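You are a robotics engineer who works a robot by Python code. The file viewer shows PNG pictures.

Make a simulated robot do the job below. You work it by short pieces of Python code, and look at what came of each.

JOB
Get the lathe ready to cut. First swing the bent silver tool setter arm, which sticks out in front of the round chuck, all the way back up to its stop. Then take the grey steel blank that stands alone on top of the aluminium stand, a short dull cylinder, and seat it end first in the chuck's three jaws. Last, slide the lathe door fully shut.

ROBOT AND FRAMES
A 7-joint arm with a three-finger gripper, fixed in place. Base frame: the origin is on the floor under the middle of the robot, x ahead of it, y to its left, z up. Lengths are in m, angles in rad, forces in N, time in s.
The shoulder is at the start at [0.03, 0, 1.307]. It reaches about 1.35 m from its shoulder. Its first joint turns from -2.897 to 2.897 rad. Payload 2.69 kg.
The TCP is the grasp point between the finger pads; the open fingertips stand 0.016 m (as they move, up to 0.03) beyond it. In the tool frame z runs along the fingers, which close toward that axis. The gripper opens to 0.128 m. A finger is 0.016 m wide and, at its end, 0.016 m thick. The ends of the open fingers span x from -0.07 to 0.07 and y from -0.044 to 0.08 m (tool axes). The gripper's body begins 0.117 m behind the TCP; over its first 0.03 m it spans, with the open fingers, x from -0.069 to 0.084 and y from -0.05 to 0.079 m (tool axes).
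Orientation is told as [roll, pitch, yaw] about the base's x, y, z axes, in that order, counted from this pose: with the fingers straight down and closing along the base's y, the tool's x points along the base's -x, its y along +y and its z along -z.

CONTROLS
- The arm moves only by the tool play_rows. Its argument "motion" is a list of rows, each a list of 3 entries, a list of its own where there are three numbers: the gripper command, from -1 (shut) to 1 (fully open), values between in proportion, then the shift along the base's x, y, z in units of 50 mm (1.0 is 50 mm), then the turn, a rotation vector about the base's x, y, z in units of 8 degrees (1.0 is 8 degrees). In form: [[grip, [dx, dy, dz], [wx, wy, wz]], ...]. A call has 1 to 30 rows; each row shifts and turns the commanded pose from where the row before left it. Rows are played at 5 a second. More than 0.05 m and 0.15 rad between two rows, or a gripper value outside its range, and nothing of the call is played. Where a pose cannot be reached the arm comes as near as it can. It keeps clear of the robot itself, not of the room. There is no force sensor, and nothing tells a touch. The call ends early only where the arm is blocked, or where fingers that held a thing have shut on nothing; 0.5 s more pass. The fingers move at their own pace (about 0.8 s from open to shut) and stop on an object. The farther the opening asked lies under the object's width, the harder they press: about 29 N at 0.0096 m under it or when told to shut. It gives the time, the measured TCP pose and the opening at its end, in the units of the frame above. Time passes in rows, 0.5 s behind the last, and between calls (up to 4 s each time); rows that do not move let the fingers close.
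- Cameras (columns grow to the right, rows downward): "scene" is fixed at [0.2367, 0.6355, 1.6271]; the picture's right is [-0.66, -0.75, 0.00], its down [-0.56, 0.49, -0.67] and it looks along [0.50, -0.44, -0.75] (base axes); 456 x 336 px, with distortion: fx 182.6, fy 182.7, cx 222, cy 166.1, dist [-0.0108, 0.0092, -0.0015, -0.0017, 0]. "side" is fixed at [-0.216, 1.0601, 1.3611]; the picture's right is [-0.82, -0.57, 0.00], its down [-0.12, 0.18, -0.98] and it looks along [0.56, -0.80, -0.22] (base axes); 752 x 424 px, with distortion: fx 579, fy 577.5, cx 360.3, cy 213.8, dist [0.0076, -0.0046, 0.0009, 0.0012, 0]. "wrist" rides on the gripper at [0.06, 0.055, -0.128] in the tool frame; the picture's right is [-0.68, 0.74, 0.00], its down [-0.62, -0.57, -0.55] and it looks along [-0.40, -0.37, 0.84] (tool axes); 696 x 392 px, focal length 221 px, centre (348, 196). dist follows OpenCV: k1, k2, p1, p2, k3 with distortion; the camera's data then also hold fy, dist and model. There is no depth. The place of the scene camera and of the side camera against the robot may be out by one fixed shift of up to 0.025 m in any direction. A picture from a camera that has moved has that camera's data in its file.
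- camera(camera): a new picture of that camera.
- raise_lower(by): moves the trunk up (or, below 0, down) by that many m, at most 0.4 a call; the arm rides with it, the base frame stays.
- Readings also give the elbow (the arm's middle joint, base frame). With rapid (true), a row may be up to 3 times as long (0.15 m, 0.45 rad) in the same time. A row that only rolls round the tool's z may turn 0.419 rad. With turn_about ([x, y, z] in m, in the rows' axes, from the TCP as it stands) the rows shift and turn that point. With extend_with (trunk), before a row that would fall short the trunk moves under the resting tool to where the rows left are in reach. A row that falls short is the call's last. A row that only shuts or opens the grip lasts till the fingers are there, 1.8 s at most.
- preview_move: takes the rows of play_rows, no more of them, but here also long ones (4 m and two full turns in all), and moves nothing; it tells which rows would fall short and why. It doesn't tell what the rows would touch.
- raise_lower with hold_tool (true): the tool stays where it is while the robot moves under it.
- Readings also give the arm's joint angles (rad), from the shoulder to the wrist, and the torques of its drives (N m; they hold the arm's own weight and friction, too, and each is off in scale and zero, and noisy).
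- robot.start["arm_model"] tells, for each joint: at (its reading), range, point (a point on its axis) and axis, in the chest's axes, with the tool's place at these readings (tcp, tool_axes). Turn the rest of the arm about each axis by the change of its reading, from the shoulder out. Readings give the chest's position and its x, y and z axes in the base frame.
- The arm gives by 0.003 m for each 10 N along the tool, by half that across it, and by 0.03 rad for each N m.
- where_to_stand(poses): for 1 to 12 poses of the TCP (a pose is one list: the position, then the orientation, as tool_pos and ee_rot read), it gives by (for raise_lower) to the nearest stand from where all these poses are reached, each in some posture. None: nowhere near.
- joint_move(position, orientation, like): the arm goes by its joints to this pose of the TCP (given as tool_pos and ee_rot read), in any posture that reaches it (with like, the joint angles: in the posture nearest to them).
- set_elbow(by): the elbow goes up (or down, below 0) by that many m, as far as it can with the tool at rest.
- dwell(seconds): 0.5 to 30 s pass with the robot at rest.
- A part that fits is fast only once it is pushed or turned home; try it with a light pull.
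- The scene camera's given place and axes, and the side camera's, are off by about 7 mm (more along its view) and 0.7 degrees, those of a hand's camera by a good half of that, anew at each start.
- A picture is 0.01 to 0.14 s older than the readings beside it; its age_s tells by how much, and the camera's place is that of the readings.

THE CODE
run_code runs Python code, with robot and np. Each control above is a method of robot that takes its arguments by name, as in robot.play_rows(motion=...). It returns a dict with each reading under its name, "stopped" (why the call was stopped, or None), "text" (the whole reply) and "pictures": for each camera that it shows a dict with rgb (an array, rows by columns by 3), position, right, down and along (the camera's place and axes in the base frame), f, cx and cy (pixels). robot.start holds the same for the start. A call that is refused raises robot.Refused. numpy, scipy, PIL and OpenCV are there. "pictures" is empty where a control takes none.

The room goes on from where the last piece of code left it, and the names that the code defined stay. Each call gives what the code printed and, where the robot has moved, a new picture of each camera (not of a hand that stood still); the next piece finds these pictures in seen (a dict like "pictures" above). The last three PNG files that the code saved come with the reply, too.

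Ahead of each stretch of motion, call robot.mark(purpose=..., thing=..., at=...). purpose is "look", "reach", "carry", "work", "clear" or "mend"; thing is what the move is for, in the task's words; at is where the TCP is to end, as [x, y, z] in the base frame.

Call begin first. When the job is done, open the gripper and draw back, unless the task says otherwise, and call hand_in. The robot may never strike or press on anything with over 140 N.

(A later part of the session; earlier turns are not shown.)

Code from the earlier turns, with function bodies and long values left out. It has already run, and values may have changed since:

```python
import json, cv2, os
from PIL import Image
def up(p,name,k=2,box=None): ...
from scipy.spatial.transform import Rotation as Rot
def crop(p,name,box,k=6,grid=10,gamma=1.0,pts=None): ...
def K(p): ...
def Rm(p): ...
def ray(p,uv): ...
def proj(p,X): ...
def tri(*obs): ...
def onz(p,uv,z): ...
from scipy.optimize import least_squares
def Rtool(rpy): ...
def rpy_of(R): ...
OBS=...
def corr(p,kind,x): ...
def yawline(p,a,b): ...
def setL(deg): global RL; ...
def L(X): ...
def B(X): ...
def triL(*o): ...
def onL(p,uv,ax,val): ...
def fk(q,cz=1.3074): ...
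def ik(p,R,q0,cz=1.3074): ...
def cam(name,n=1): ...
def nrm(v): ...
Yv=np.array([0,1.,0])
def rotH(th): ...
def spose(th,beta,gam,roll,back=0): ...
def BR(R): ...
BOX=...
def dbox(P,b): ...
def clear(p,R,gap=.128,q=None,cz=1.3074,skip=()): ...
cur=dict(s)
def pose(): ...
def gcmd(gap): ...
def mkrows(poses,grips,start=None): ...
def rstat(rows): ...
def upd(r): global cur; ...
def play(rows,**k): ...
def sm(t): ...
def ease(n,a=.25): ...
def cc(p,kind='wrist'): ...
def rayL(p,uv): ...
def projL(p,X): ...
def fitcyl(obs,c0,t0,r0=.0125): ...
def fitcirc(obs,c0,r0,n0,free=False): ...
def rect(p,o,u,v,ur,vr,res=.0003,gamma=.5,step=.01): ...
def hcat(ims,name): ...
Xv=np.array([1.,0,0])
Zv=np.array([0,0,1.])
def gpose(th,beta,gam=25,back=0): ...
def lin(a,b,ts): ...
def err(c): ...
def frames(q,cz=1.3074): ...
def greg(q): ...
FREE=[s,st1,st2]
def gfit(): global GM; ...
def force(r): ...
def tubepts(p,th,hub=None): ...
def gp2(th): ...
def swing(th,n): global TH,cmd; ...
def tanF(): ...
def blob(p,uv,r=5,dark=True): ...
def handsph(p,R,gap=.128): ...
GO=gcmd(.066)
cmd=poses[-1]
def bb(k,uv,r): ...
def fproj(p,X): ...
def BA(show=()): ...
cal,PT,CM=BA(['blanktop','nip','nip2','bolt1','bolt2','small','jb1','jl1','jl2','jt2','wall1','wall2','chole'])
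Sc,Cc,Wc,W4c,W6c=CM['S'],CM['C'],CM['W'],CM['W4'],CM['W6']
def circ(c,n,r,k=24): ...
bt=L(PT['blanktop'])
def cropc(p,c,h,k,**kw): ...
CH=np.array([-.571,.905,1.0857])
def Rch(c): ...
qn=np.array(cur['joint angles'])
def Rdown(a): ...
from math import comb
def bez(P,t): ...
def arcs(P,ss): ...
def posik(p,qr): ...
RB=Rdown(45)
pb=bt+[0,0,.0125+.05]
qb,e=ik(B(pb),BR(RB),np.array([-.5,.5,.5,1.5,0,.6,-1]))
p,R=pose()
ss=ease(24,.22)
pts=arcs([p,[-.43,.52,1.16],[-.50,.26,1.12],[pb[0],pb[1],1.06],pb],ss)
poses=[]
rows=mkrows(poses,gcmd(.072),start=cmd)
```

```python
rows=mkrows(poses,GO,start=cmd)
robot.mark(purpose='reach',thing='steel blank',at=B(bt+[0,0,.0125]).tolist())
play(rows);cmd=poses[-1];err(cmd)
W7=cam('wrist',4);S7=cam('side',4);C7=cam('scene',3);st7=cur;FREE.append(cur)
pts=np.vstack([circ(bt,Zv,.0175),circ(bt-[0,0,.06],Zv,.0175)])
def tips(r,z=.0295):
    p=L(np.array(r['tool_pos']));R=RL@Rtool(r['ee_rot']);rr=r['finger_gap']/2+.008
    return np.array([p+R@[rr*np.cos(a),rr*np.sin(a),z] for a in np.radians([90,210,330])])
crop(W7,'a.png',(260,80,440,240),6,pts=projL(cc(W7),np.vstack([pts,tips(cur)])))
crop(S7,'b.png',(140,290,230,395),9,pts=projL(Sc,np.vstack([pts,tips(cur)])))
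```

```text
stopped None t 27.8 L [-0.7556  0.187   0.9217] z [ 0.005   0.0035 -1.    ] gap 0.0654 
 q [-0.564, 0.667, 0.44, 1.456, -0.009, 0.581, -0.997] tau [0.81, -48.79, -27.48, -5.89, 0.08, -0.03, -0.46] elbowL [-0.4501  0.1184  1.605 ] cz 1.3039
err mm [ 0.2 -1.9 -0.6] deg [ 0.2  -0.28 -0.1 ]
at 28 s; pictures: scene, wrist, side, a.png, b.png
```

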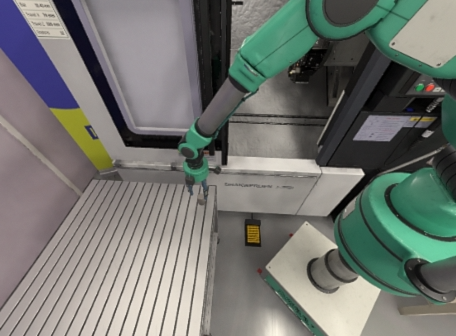

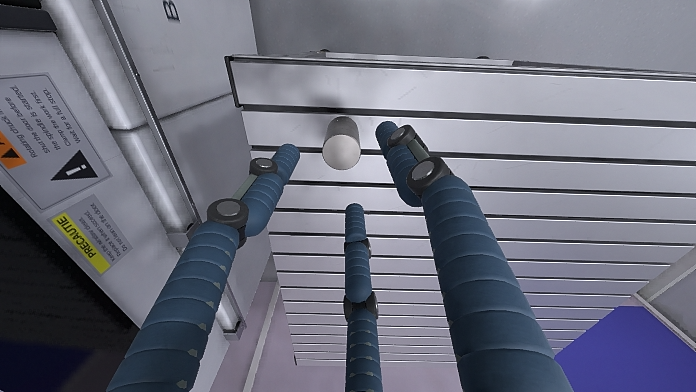

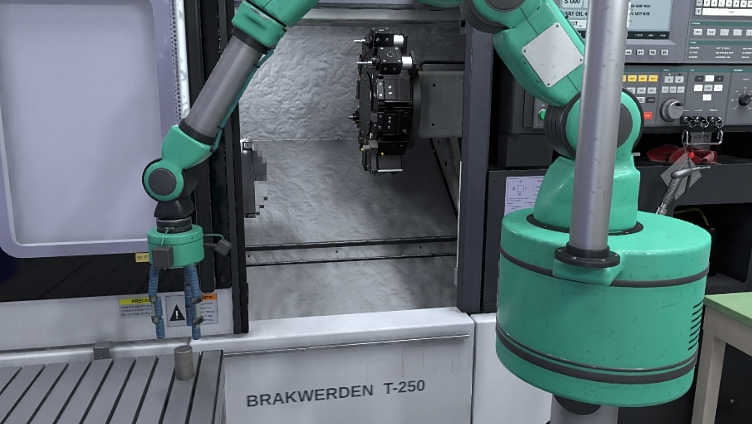

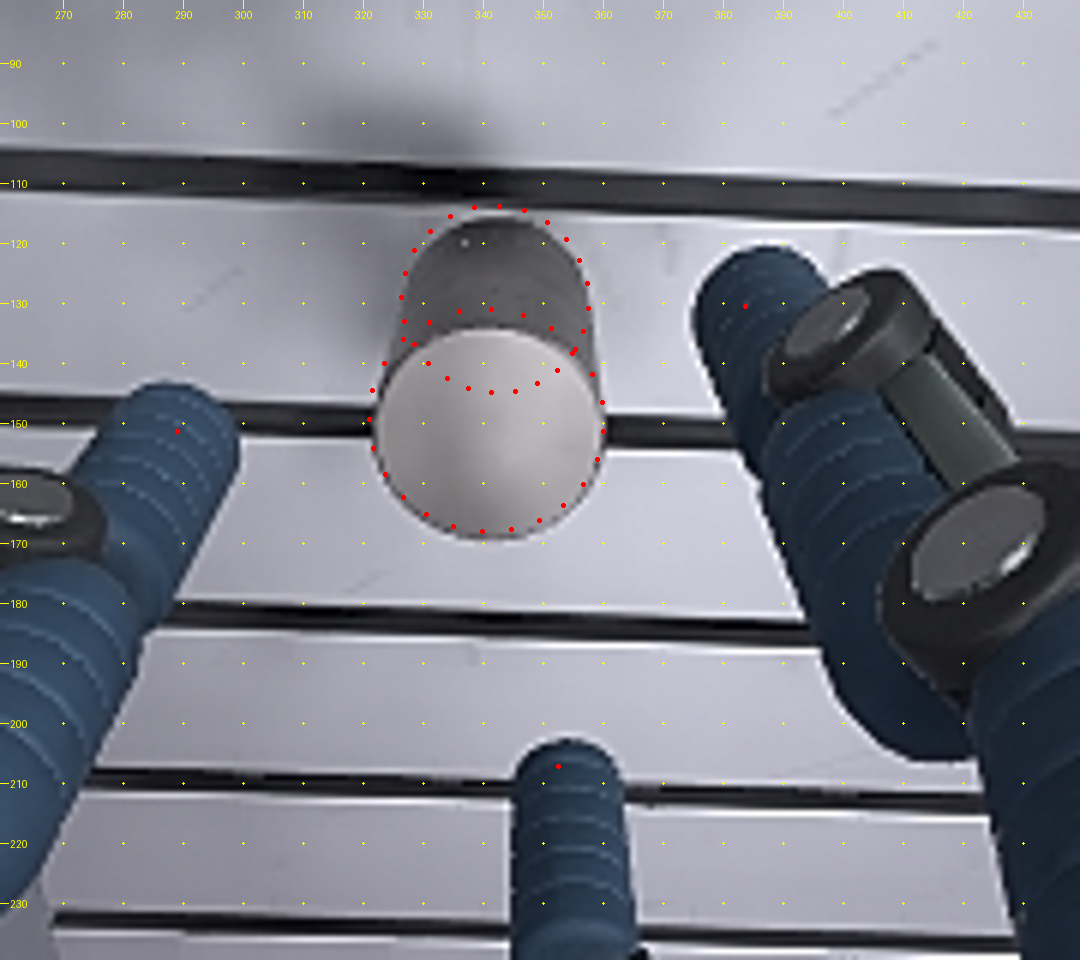

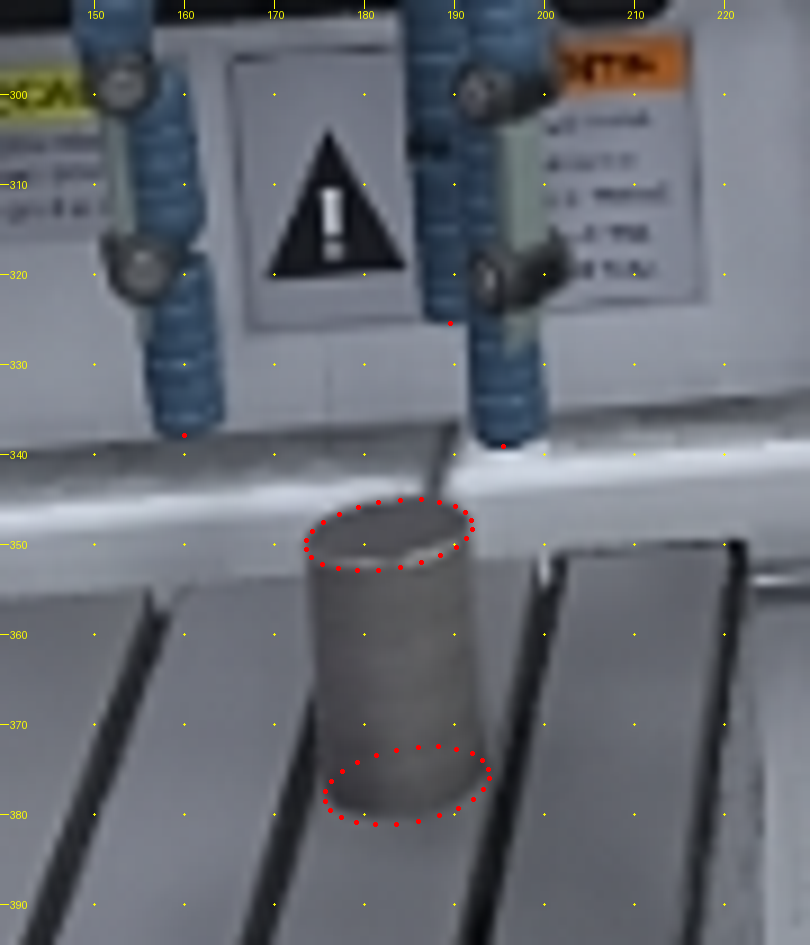

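```python
gp=(np.array([-.7565,.1892,.872]),RB)
poses=lin(cmd,gp,ease(5,.4))
rows=mkrows(poses,[GO,GO,gcmd(.056),gcmd(.052),gcmd(.052)],start=cmd)+[[gcmd(.052),[0,0,0],[0,0,0]],[-1,[0,0,0],[0,0,0]]]
robot.mark(purpose='reach',thing='steel blank',at=B(gp[0]).tolist())
play(rows);cmd=gp;err(cmd)
W8=cam('wrist',4);S8=cam('side',4);st8=cur
crop(W8,'a.png',(260,80,440,240),6,pts=projL(cc(W8),np.vstack([pts,tips(cur)])))
crop(S8,'b.png',(140,290,230,395),9,pts=projL(Sc,np.vstack([tips(cur)])))
```

```text
stopped None t 30.3 L [-0.7568  0.1899  0.8722] z [-0.0007  0.0035 -1.    ] gap 0.0347 
 q [-0.562, 0.733, 0.461, 1.417, -0.003, 0.529, -1.004] tau [-0.57, -50.65, -27.01, -5.63, 0.01, -0.24, -0.39] elbowL [-0.4662  0.1234  1.5717] cz 1.3039
err mm [-0.3  0.7  0.2] deg [ 0.2   0.04 -0.1 ]
at 30 s; pictures: scene, wrist, side, a.png, b.png
```

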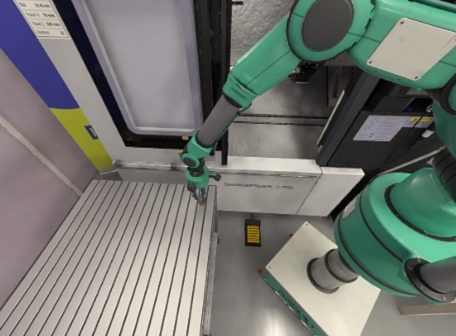

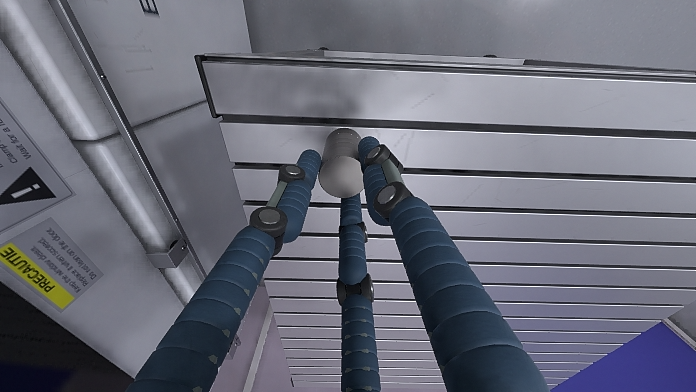

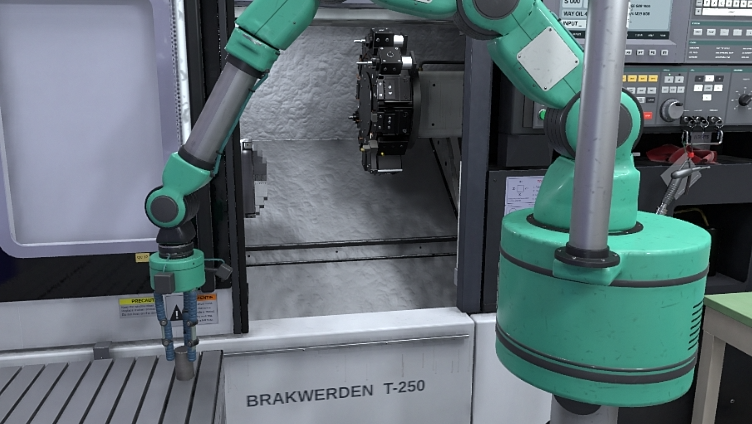

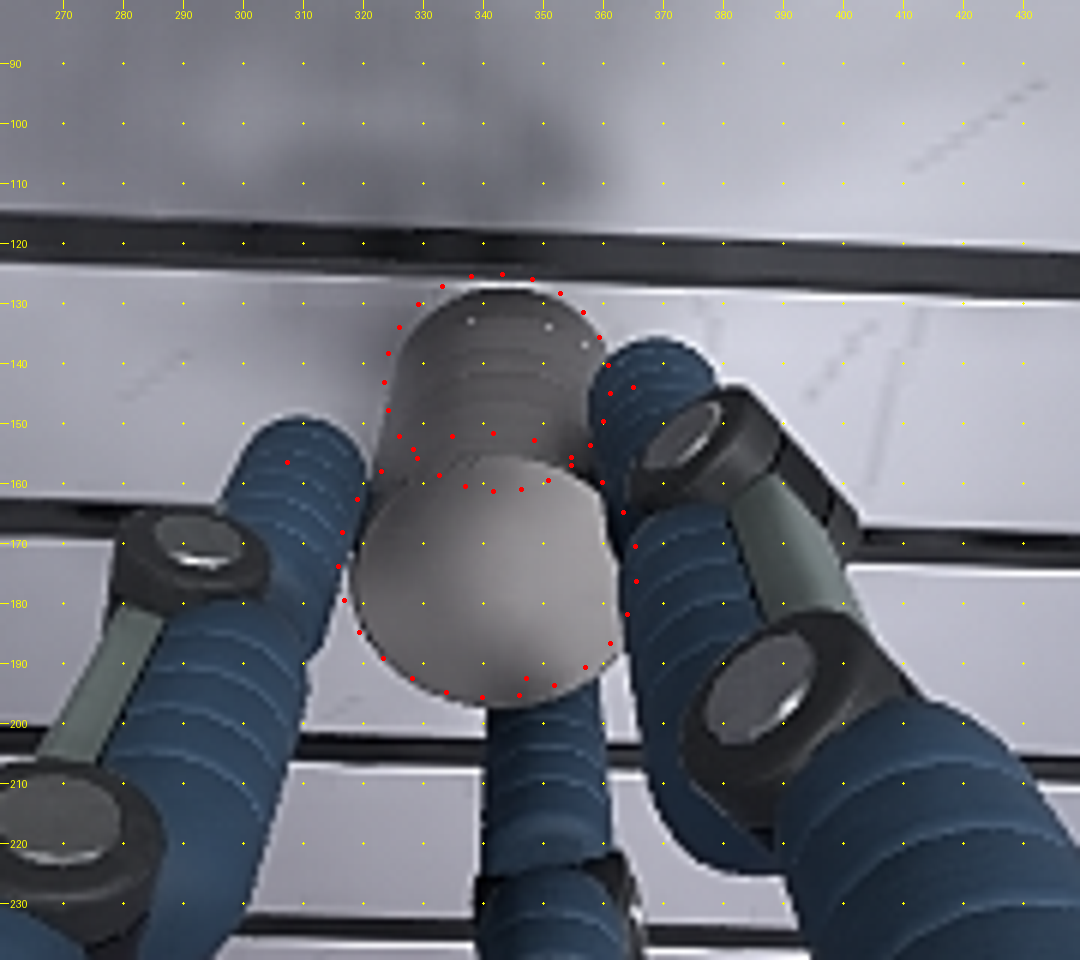

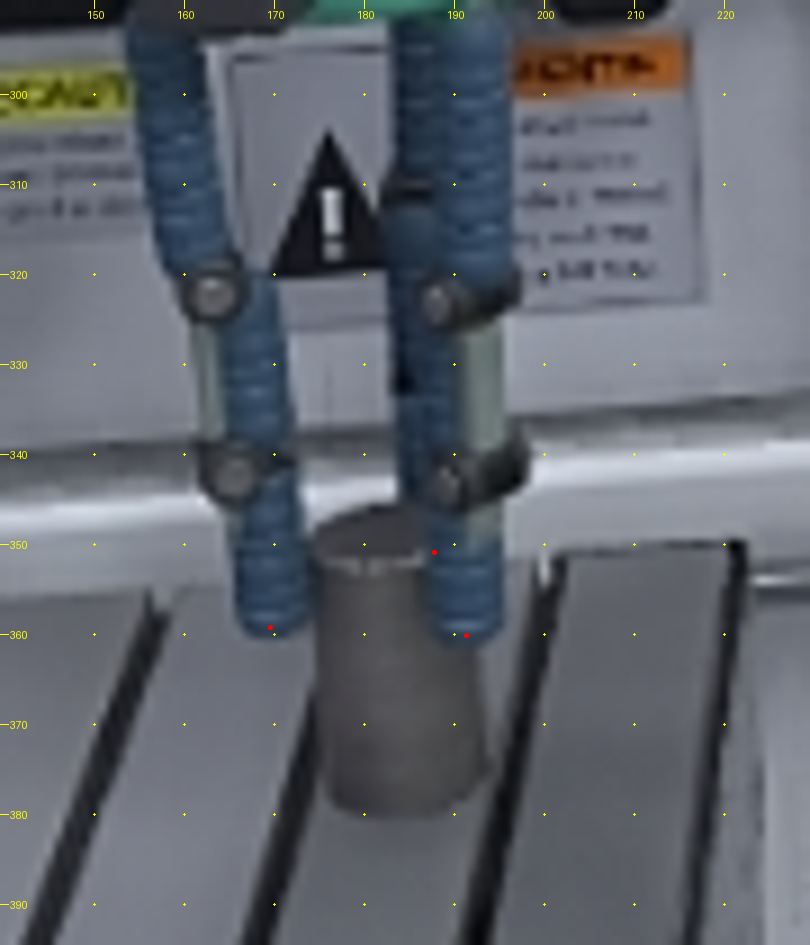

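```python
W1c=CM['W1']
ta=triL((W1c,(12,123)),(Sc,(404,154.3)),(Wc,(214,340)));tb=triL((W1c,(109,168)),(Sc,(378,141)),(Wc,(235,352)));tc=triL((W1c,(130,157)),(Sc,(369.5,147)),(Wc,(247.5,346.5)))
print(ta,tb,tc)
for t in (ta[0],tb[0],tc[0],L(PT['brass']),L(PT['insert']),L(PT['tlow'])): print(np.linalg.norm((t-CH)[1:]).round(3),end=' ')
print()
BOX['turret']=([-.27,.875,1.2],[-.08,1.3,1.56]);BOX['turret2']=([-.27,.925,1.16],[-.08,1.3,1.2]);BOX['turret4']=([-.23,.955,1.135],[-.08,1.3,1.2]);BOX['turret3']=([-.25,.99,1.08],[-.1,1.2,1.15])
RC=Rch(150);pc=CH+[.088,-.09,0]
qn=np.array(cur['joint angles']);qc,e=ik(B(pc),BR(RC),np.array([.5,.9,.45,1.1,1.8,1.4,-.3]));print(qc)
p=cmd[0];ss=ease(30,.2)
P_=arcs([p,p+[0,0,.2],[-.50,.2,1.08],[-.46,.45,1.086],pc],ss);poses=[]
for t,X in zip(ss,P_):
    w=np.full(7,t);w[4:]=sm((t-.03)/.92)
    q=posik(X,qn+(qc-qn)*w);a,Rr,J=fk(q);Rr=RL@Rr
    Rr=lin((X,RB),(X,Rr),[sm(t/.2)])[0][1];Rr=lin((X,Rr),(X,RC),[sm((t-.75)/.25)])[0][1]
    poses.append((X,Rr));print(X,Rr[:,2],clear(X,Rr,.035,q),round(min(dbox(X+Rr[:,2]*.06,b) for b in BOX.values())-.02,3),q.round(2),L(J[3]).round(2))
rows=mkrows(poses,-1,start=cmd);print(rstat(rows),robot.preview_move(motion=rows)['text'])
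```

```text
(array([-0.1119,  0.9727,  1.1408]), [[0.2, -0.3], [-0.1, -0.2], [-0.2, -0.1]]) (array([-0.2086,  0.9298,  1.1891]), [[-0.7, 0.7], [0.4, 0.4], [0.7, 0.4]]) (array([-0.2349,  0.9348,  1.1715]), [[0.8, 0.1], [0.6, -0.2], [0.5, -0.2]])
0.087 0.106 0.091 0.077 0.088 0.086 
[ 0.5601  0.8896  0.5132  1.1475  1.7588  1.4458 -0.4675]
[-0.7565  0.1892  0.875 ] [-0.  0. -1.] ('stand', np.float64(0.036)) -0.013 [-0.56  0.73  0.46  1.42 -0.    0.53 -1.  ] [-0.47  0.12  1.57]
[-0.7561  0.1892  0.884 ] [-0.0001  0.     -1.    ] ('stand', np.float64(0.045)) -0.004 [-0.56  0.72  0.46  1.43 -0.    0.53 -1.  ] [-0.46  0.12  1.58]
[-0.7547  0.1893  0.8988] [-0.001   0.0003 -1.    ] ('stand', np.float64(0.06)) 0.011 [-0.56  0.69  0.46  1.44 -0.    0.53 -1.  ] [-0.46  0.12  1.59]
[-0.7505  0.1897  0.9193] [-0.0046  0.001  -1.    ] ('stand', np.float64(0.08)) 0.031 [-0.56  0.65  0.46  1.47  0.    0.53 -1.  ] [-0.44  0.12  1.61]
[-0.7414  0.191   0.9446] [-0.0124 -0.0006 -0.9999] ('stand', np.float64(0.105)) 0.057 [-0.55  0.61  0.46  1.51  0.02  0.54 -1.  ] [-0.43  0.12  1.63]
[-0.7249  0.1943  0.9728] [-0.0214 -0.0132 -0.9997] ('stand', np.float64(0.133)) 0.085 [-0.53  0.55  0.45  1.56  0.05  0.56 -0.99] [-0.41  0.12  1.65]
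[-0.7015  0.201   0.9991] [-0.0231 -0.0475 -0.9986] ('stand', np.float64(0.159)) 0.111 [-0.5   0.49  0.45  1.61  0.1   0.58 -0.97] [-0.39  0.13  1.68]
[-0.6747  0.2116  1.0204] [-0.0171 -0.0977 -0.9951] ('handle', np.float64(0.144)) 0.133 [-0.46  0.44  0.45  1.65  0.17  0.62 -0.95] [-0.36  0.14  1.69]
[-0.6467  0.2266  1.037 ] [-0.0141 -0.1587 -0.9872] ('handle', np.float64(0.12)) 0.153 [-0.4   0.4   0.45  1.69  0.25  0.66 -0.93] [-0.34  0.15  1.71]
[-0.6193  0.2458  1.0497] [-0.0245 -0.2322 -0.9724] ('handle', np.float64(0.099)) 0.173 [-0.33  0.38  0.45  1.72  0.34  0.71 -0.9 ] [-0.32  0.17  1.72]
[-0.5936  0.269   1.0593] [-0.056  -0.3135 -0.9479] ('door', np.float64(0.09)) 0.191 [-0.24  0.36  0.45  1.74  0.45  0.76 -0.87] [-0.3   0.19  1.72]
[-0.5706  0.2955  1.0664] [-0.114  -0.3945 -0.9118] ('door', np.float64(0.073)) 0.191 [-0.15  0.36  0.46  1.75  0.55  0.82 -0.83] [-0.28  0.22  1.72]
[-0.5506  0.3248  1.0717] [-0.1992 -0.4652 -0.8625] ('door', np.float64(0.088)) 0.182 [-0.04  0.36  0.47  1.75  0.67  0.88 -0.8 ] [-0.27  0.24  1.72]
[-0.5337  0.3562  1.0755] [-0.3071 -0.5155 -0.8   ] ('door', np.float64(0.087)) 0.17 [ 0.06  0.38  0.48  1.74  0.79  0.94 -0.76] [-0.25  0.27  1.71]
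[-0.5196  0.3891  1.0783] [-0.4288 -0.5382 -0.7256] ('door', np.float64(0.1)) 0.146 [ 0.16  0.4   0.49  1.73  0.91  1.   -0.73] [-0.23  0.3   1.7 ]
[-0.5081  0.423   1.0803] [-0.553  -0.5308 -0.6422] ('door', np.float64(0.121)) 0.121 [ 0.24  0.42  0.51  1.71  1.03  1.06 -0.69] [-0.21  0.33  1.69]
[-0.499   0.4577  1.0819] [-0.6692 -0.4955 -0.5537] ('door', np.float64(0.108)) 0.099 [ 0.32  0.45  0.53  1.69  1.14  1.13 -0.66] [-0.19  0.36  1.67]
[-0.4919  0.4929  1.083 ] [-0.7695 -0.4382 -0.4645] ('door', np.float64(0.104)) 0.083 [ 0.38  0.49  0.55  1.67  1.25  1.18 -0.62] [-0.17  0.38  1.65]
[-0.4865  0.5283  1.0838] [-0.8498 -0.367  -0.3783] ('jamb', np.float64(0.096)) 0.079 [ 0.43  0.52  0.56  1.64  1.36  1.24 -0.59] [-0.16  0.4   1.64]
[-0.4827  0.564   1.0844] [-0.9094 -0.2903 -0.2979] ('jamb', np.float64(0.078)) 0.08 [ 0.47  0.56  0.58  1.6   1.46  1.29 -0.56] [-0.15  0.41  1.62]
[-0.4801  0.5998  1.0849] [-0.9503 -0.2153 -0.2249] ('jamb', np.float64(0.065)) 0.085 [ 0.49  0.6   0.59  1.56  1.55  1.33 -0.53] [-0.14  0.43  1.6 ]
[-0.4787  0.6357  1.0852] [-0.9793 -0.1362 -0.1494] ('jamb', np.float64(0.055)) 0.103 [ 0.51  0.64  0.59  1.51  1.62  1.37 -0.51] [-0.14  0.44  1.58]
[-0.4781  0.6715  1.0854] [-0.9946 -0.0664 -0.0796] ('jamb', np.float64(0.048)) 0.122 [ 0.53  0.68  0.59  1.45  1.68  1.41 -0.49] [-0.14  0.46  1.56]
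[-0.4784  0.7074  1.0856] [-0.9992 -0.0233 -0.0315] ('jamb', np.float64(0.043)) 0.09 [ 0.54  0.73  0.58  1.38  1.73  1.43 -0.48] [-0.13  0.47  1.54]
[-0.4793  0.7403  1.0857] [-0.9999 -0.0059 -0.0091] ('jamb', np.float64(0.039)) 0.067 [ 0.54  0.77  0.57  1.32  1.75  1.44 -0.47] [-0.13  0.48  1.52]
[-0.4804  0.7672  1.0857] [-1.     -0.0013 -0.0021] ('jamb', np.float64(0.035)) 0.053 [ 0.55  0.81  0.55  1.26  1.76  1.45 -0.47] [-0.13  0.49  1.51]
[-0.4814  0.7881  1.0857] [-1.     -0.0002 -0.0004] ('jamb', np.float64(0.033)) 0.049 [ 0.55  0.84  0.54  1.21  1.76  1.45 -0.47] [-0.13  0.49  1.5 ]
[-0.4823  0.8031  1.0857] [-1. -0. -0.] ('jamb', np.float64(0.033)) 0.048 [ 0.56  0.87  0.52  1.18  1.76  1.45 -0.47] [-0.13  0.5   1.49]
[-0.4828  0.812   1.0857] [-1. -0. -0.] ('jamb', np.float64(0.031)) 0.047 [ 0.56  0.88  0.52  1.15  1.76  1.45 -0.47] [-0.13  0.5   1.48]
[-0.483   0.815   1.0857] [-1.  0. -0.] ('jamb', np.float64(0.031)) 0.047 [ 0.56  0.89  0.51  1.15  1.76  1.45 -0.47] [-0.13  0.5   1.48]
(30, np.float64(0.0359), np.float64(0.245)) every row is in reach
at 30 s; pictures: scene, wrist, side
```

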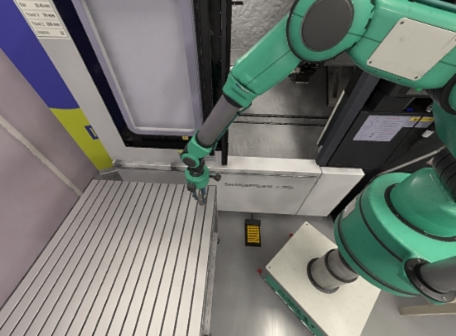

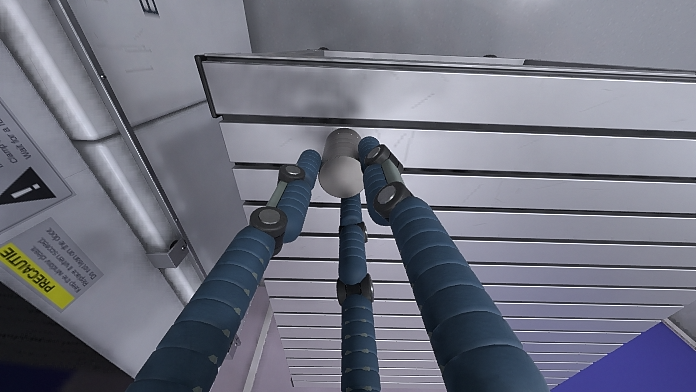

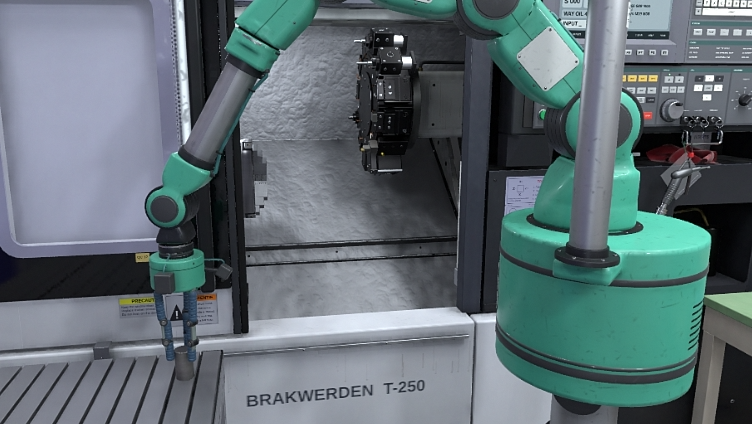

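```python
print(np.degrees(Rot.from_matrix(RC@RB.T).as_rotvec()))
pc=CH+[.084,-.10,0]
ss=ease(30,.2);kk=np.r_[0,0,ease(28,.2)]
P_=arcs([p,p+[0,0,.2],[-.46,.15,1.08],[-.48,.45,1.086],pc],ss);poses=[];q=qn.copy()
for t,k,X in zip(ss,kk,P_):
    Rr=lin((X,RB),(X,RC),[k])[0][1];q,e=ik(B(X),BR(Rr),q)
    poses.append((X,Rr));print(X,Rr[:,2],clear(X,Rr,.035,q),round(min(dbox(X+Rr[:,2]*.06,b) for b in BOX.values())-.02,3),q.round(2),round(e,2))
rows=mkrows(poses,-1,start=cmd);print(rstat(rows),robot.preview_move(motion=rows)['text'])
```

```text
[-119.2743   15.7028 -119.2743]
[-0.7565  0.1892  0.875 ] [ 0.  0. -1.] ('stand', np.float64(0.036)) -0.013 [-0.56  0.74  0.46  1.41  0.    0.53 -1.01] 0.0
[-0.7561  0.1891  0.884 ] [ 0.  0. -1.] ('stand', np.float64(0.045)) -0.004 [-0.56  0.72  0.46  1.42  0.    0.54 -1.01] 0.0
[-0.7544  0.189   0.899 ] [-0.0011 -0.0083 -1.    ] ('stand', np.float64(0.06)) 0.011 [-0.56  0.7   0.45  1.44  0.02  0.55 -1.02] 0.0
[-0.7496  0.1886  0.9195] [-0.0049 -0.0331 -0.9994] ('stand', np.float64(0.08)) 0.032 [-0.55  0.67  0.45  1.46  0.06  0.57 -1.04] 0.0
[-0.7394  0.1883  0.9446] [-0.0126 -0.0741 -0.9972] ('stand', np.float64(0.104)) 0.057 [-0.53  0.62  0.45  1.49  0.14  0.59 -1.08] 0.0
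[-0.7214  0.1889  0.9723] [-0.0261 -0.1307 -0.9911] ('stand', np.float64(0.13)) 0.085 [-0.5   0.56  0.46  1.54  0.23  0.61 -1.13] 0.0
[-0.6964  0.192   0.9981] [-0.0482 -0.2014 -0.9783] ('handle', np.float64(0.133)) 0.111 [-0.45  0.49  0.47  1.6   0.36  0.63 -1.2 ] 0.0
[-0.668   0.199   1.0193] [-0.082  -0.2837 -0.9554] ('handle', np.float64(0.112)) 0.134 [-0.39  0.43  0.49  1.65  0.49  0.67 -1.28] 0.0
[-0.6384  0.2108  1.0362] [-0.1234 -0.3615 -0.9242] ('handle', np.float64(0.103)) 0.156 [-0.32  0.38  0.51  1.69  0.62  0.71 -1.36] 0.0
[-0.6095  0.2279  1.0494] [-0.1714 -0.4319 -0.8855] ('door', np.float64(0.104)) 0.178 [-0.24  0.34  0.53  1.73  0.72  0.77 -1.42] 0.0
[-0.583   0.2503  1.0593] [-0.225  -0.4937 -0.84  ] ('door', np.float64(0.098)) 0.198 [-0.15  0.32  0.55  1.75  0.8   0.83 -1.47] 0.0
[-0.56    0.2772  1.0667] [-0.2832 -0.5458 -0.7886] ('door', np.float64(0.109)) 0.214 [-0.06  0.32  0.55  1.76  0.86  0.91 -1.5 ] 0.0
[-0.541   0.3075  1.0719] [-0.3452 -0.5872 -0.7321] ('door', np.float64(0.124)) 0.201 [ 0.03  0.34  0.56  1.75  0.9   0.98 -1.51] 0.0
[-0.5258  0.34    1.0757] [-0.4098 -0.6174 -0.6715] ('door', np.float64(0.126)) 0.187 [ 0.11  0.38  0.55  1.72  0.94  1.06 -1.5 ] 0.0
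[-0.5138  0.374   1.0785] [-0.4758 -0.6357 -0.6079] ('door', np.float64(0.129)) 0.165 [ 0.19  0.42  0.55  1.69  0.97  1.14 -1.47] 0.0
[-0.5046  0.4089  1.0805] [-0.5422 -0.6418 -0.5422] ('door', np.float64(0.12)) 0.14 [ 0.26  0.47  0.54  1.65  1.01  1.21 -1.43] 0.0
[-0.4977  0.4443  1.0819] [-0.6079 -0.6357 -0.4758] ('door', np.float64(0.11)) 0.116 [ 0.31  0.52  0.52  1.61  1.05  1.28 -1.38] 0.0
[-0.4927  0.4801  1.083 ] [-0.6715 -0.6174 -0.4098] ('door', np.float64(0.107)) 0.096 [ 0.36  0.58  0.51  1.57  1.09  1.34 -1.32] 0.0
[-0.4891  0.516   1.0838] [-0.7321 -0.5872 -0.3452] ('jamb', np.float64(0.107)) 0.085 [ 0.41  0.63  0.49  1.53  1.15  1.39 -1.25] 0.0
[-0.4868  0.5521  1.0844] [-0.7886 -0.5458 -0.2832] ('jamb', np.float64(0.089)) 0.083 [ 0.44  0.68  0.48  1.48  1.21  1.44 -1.17] 0.0
[-0.4854  0.5882  1.0848] [-0.84   -0.4937 -0.225 ] ('jamb', np.float64(0.075)) 0.081 [ 0.47  0.73  0.46  1.45  1.27  1.47 -1.09] 0.0
[-0.4847  0.6243  1.0852] [-0.8855 -0.4319 -0.1714] ('jamb', np.float64(0.063)) 0.088 [ 0.5   0.78  0.45  1.41  1.34  1.5  -1.  ] 0.0
[-0.4846  0.6605  1.0854] [-0.9242 -0.3615 -0.1234] ('jamb', np.float64(0.053)) 0.107 [ 0.52  0.82  0.43  1.37  1.42  1.51 -0.9 ] 0.0
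[-0.4849  0.6966  1.0856] [-0.9554 -0.2837 -0.082 ] ('jamb', np.float64(0.046)) 0.11 [ 0.53  0.86  0.41  1.34  1.5   1.52 -0.81] 0.0
[-0.4855  0.7297  1.0857] [-0.9783 -0.2014 -0.0482] ('jamb', np.float64(0.04)) 0.078 [ 0.54  0.89  0.4   1.32  1.58  1.51 -0.72] 0.0
[-0.486   0.7568  1.0857] [-0.9911 -0.1307 -0.0261] ('jamb', np.float64(0.037)) 0.056 [ 0.55  0.91  0.39  1.31  1.65  1.49 -0.64] 0.0
[-0.4864  0.7779  1.0857] [-0.9972 -0.0741 -0.0126] ('jamb', np.float64(0.035)) 0.046 [ 0.55  0.93  0.38  1.29  1.7   1.48 -0.58] 0.0
[-0.4868  0.793   1.0857] [-0.9994 -0.0331 -0.0049] ('jamb', np.float64(0.035)) 0.043 [ 0.55  0.94  0.37  1.29  1.74  1.46 -0.54] 0.0
[-0.4869  0.802   1.0857] [-1.     -0.0083 -0.0011] ('jamb', np.float64(0.034)) 0.043 [ 0.55  0.94  0.37  1.28  1.76  1.45 -0.52] 0.0
[-0.487   0.805   1.0857] [-1.  0.  0.] ('jamb', np.float64(0.034)) 0.043 [ 0.55  0.95  0.37  1.28  1.77  1.45 -0.51] 0.0
(30, np.float64(0.0361), np.float64(0.132)) every row is in reach
at 30 s; pictures: scene, wrist, side
```

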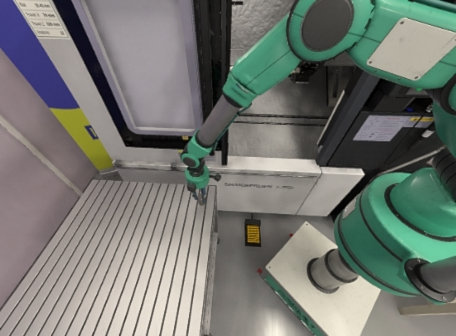

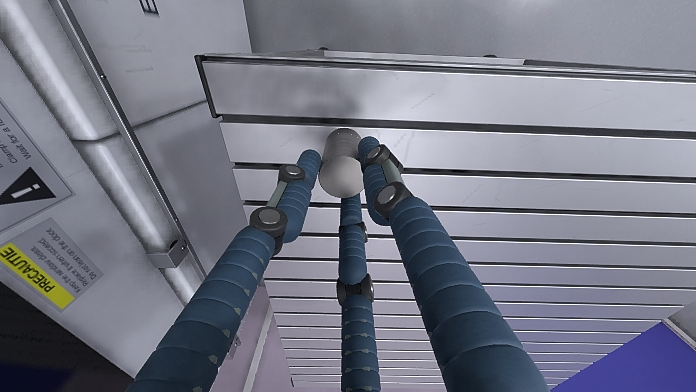

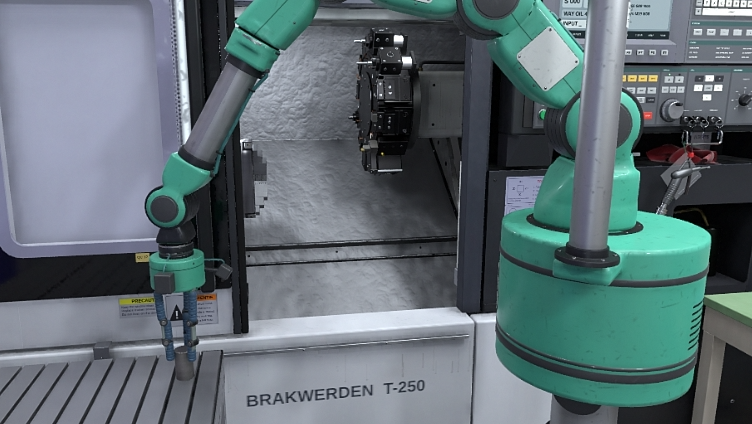

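```python
es=triL((Sc,(555,85.5)),(Cc,(444.5,69)));print('e-stop',es);assert es[0][0]>.06
robot.mark(purpose='carry',thing='steel blank',at=B(CH+[.03,0,0]).tolist())
play(rows);cmd=poses[-1];err(cmd)
W9=cam('wrist',4);S9=cam('side',4);C9=cam('scene',3);st9=cur
crop(W9,'a.png',(180,0,480,260),4.5,gamma=.6)
crop(S9,'b.png',(230,0,560,230),4.5,grid=20,gamma=.8)
```

```text
e-stop (array([0.1403, 0.4574, 1.3677]), [[0.3, -0.3], [-0.5, 0.2]])
stopped None t 36.9 L [-0.4868  0.8056  1.0866] z [-1.      0.0017 -0.0033] gap 0.0347 
 q [0.553, 0.922, 0.403, 1.262, 1.77, 1.445, -0.496] tau [-1.21, -60.72, -30.86, -7.29, 1.84, 3.05, -0.43] elbowL [-0.1341  0.506   1.4946] cz 1.3039
err mm [0.2 0.6 0.9] deg [-0.42 -0.19 -0.1 ]
at 37 s; pictures: scene, wrist, side, a.png, b.png
```

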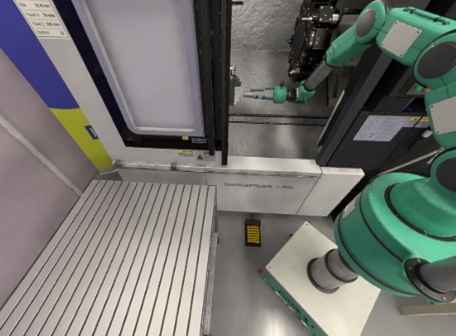

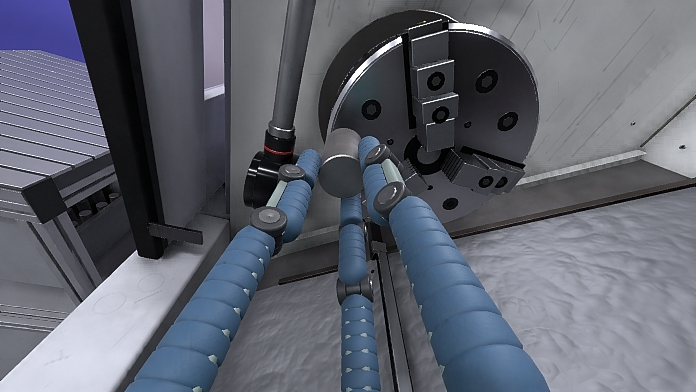

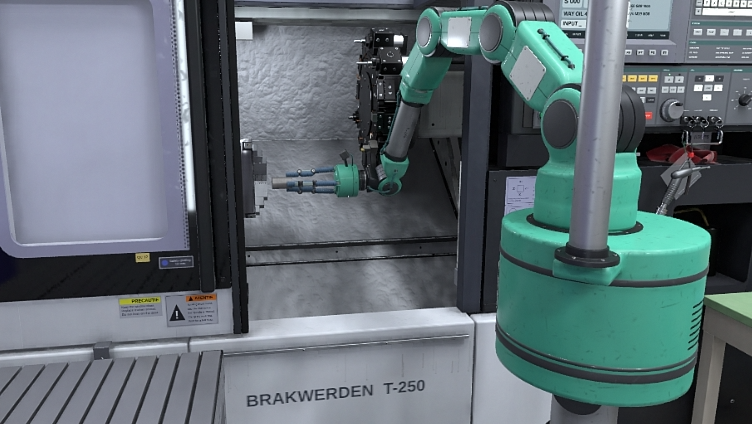

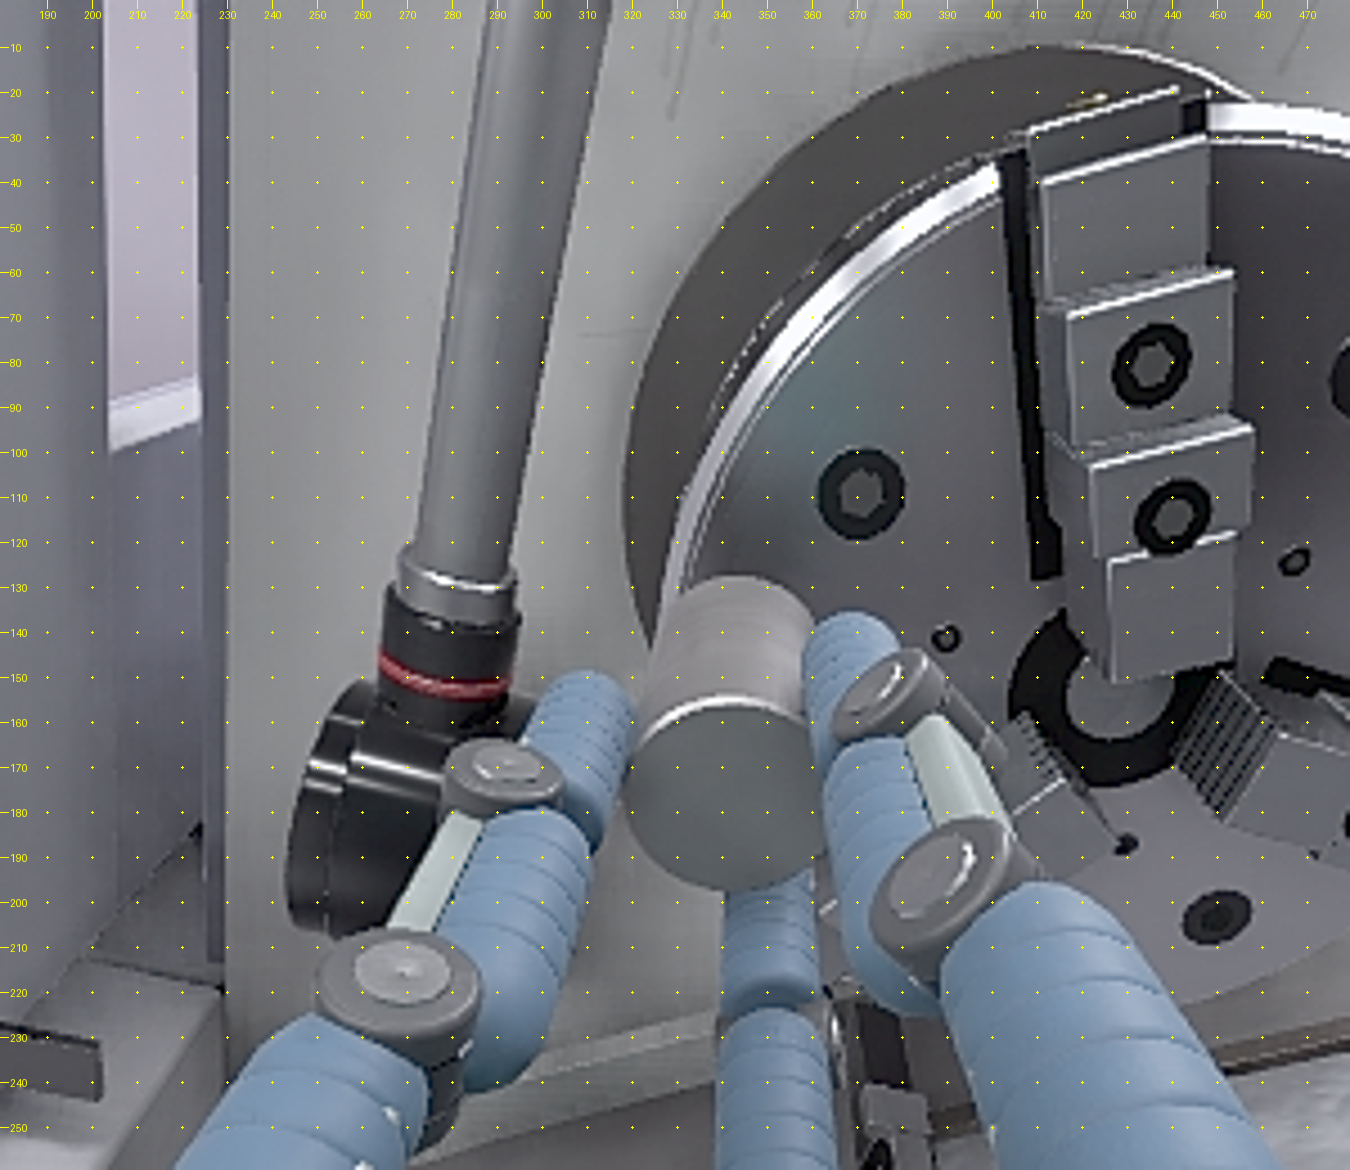

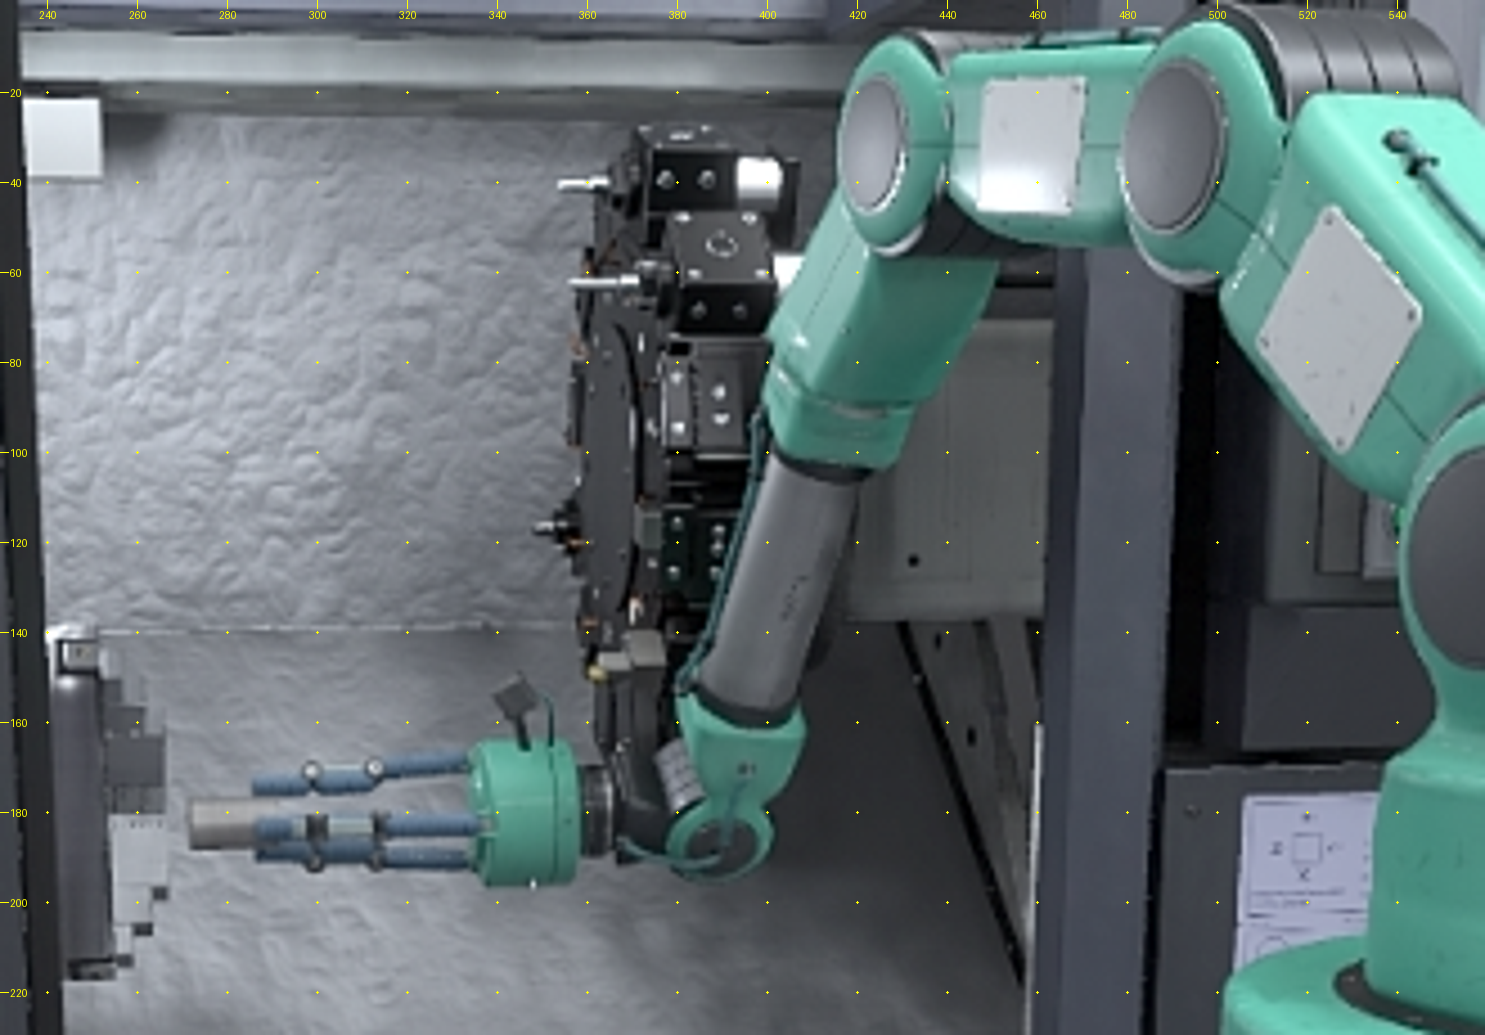

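```python
crop(W9,'a.png',(350,55,540,225),7,gamma=.55)
hcat([rect(cc(W9),[x,0,0],Yv,Zv,(.81,1.0),(.99,1.18),.00025,gamma=.55) for x in (-.6125,-.571)],'b.png')
```

```text
at 37 s; pictures: a.png, b.png
```

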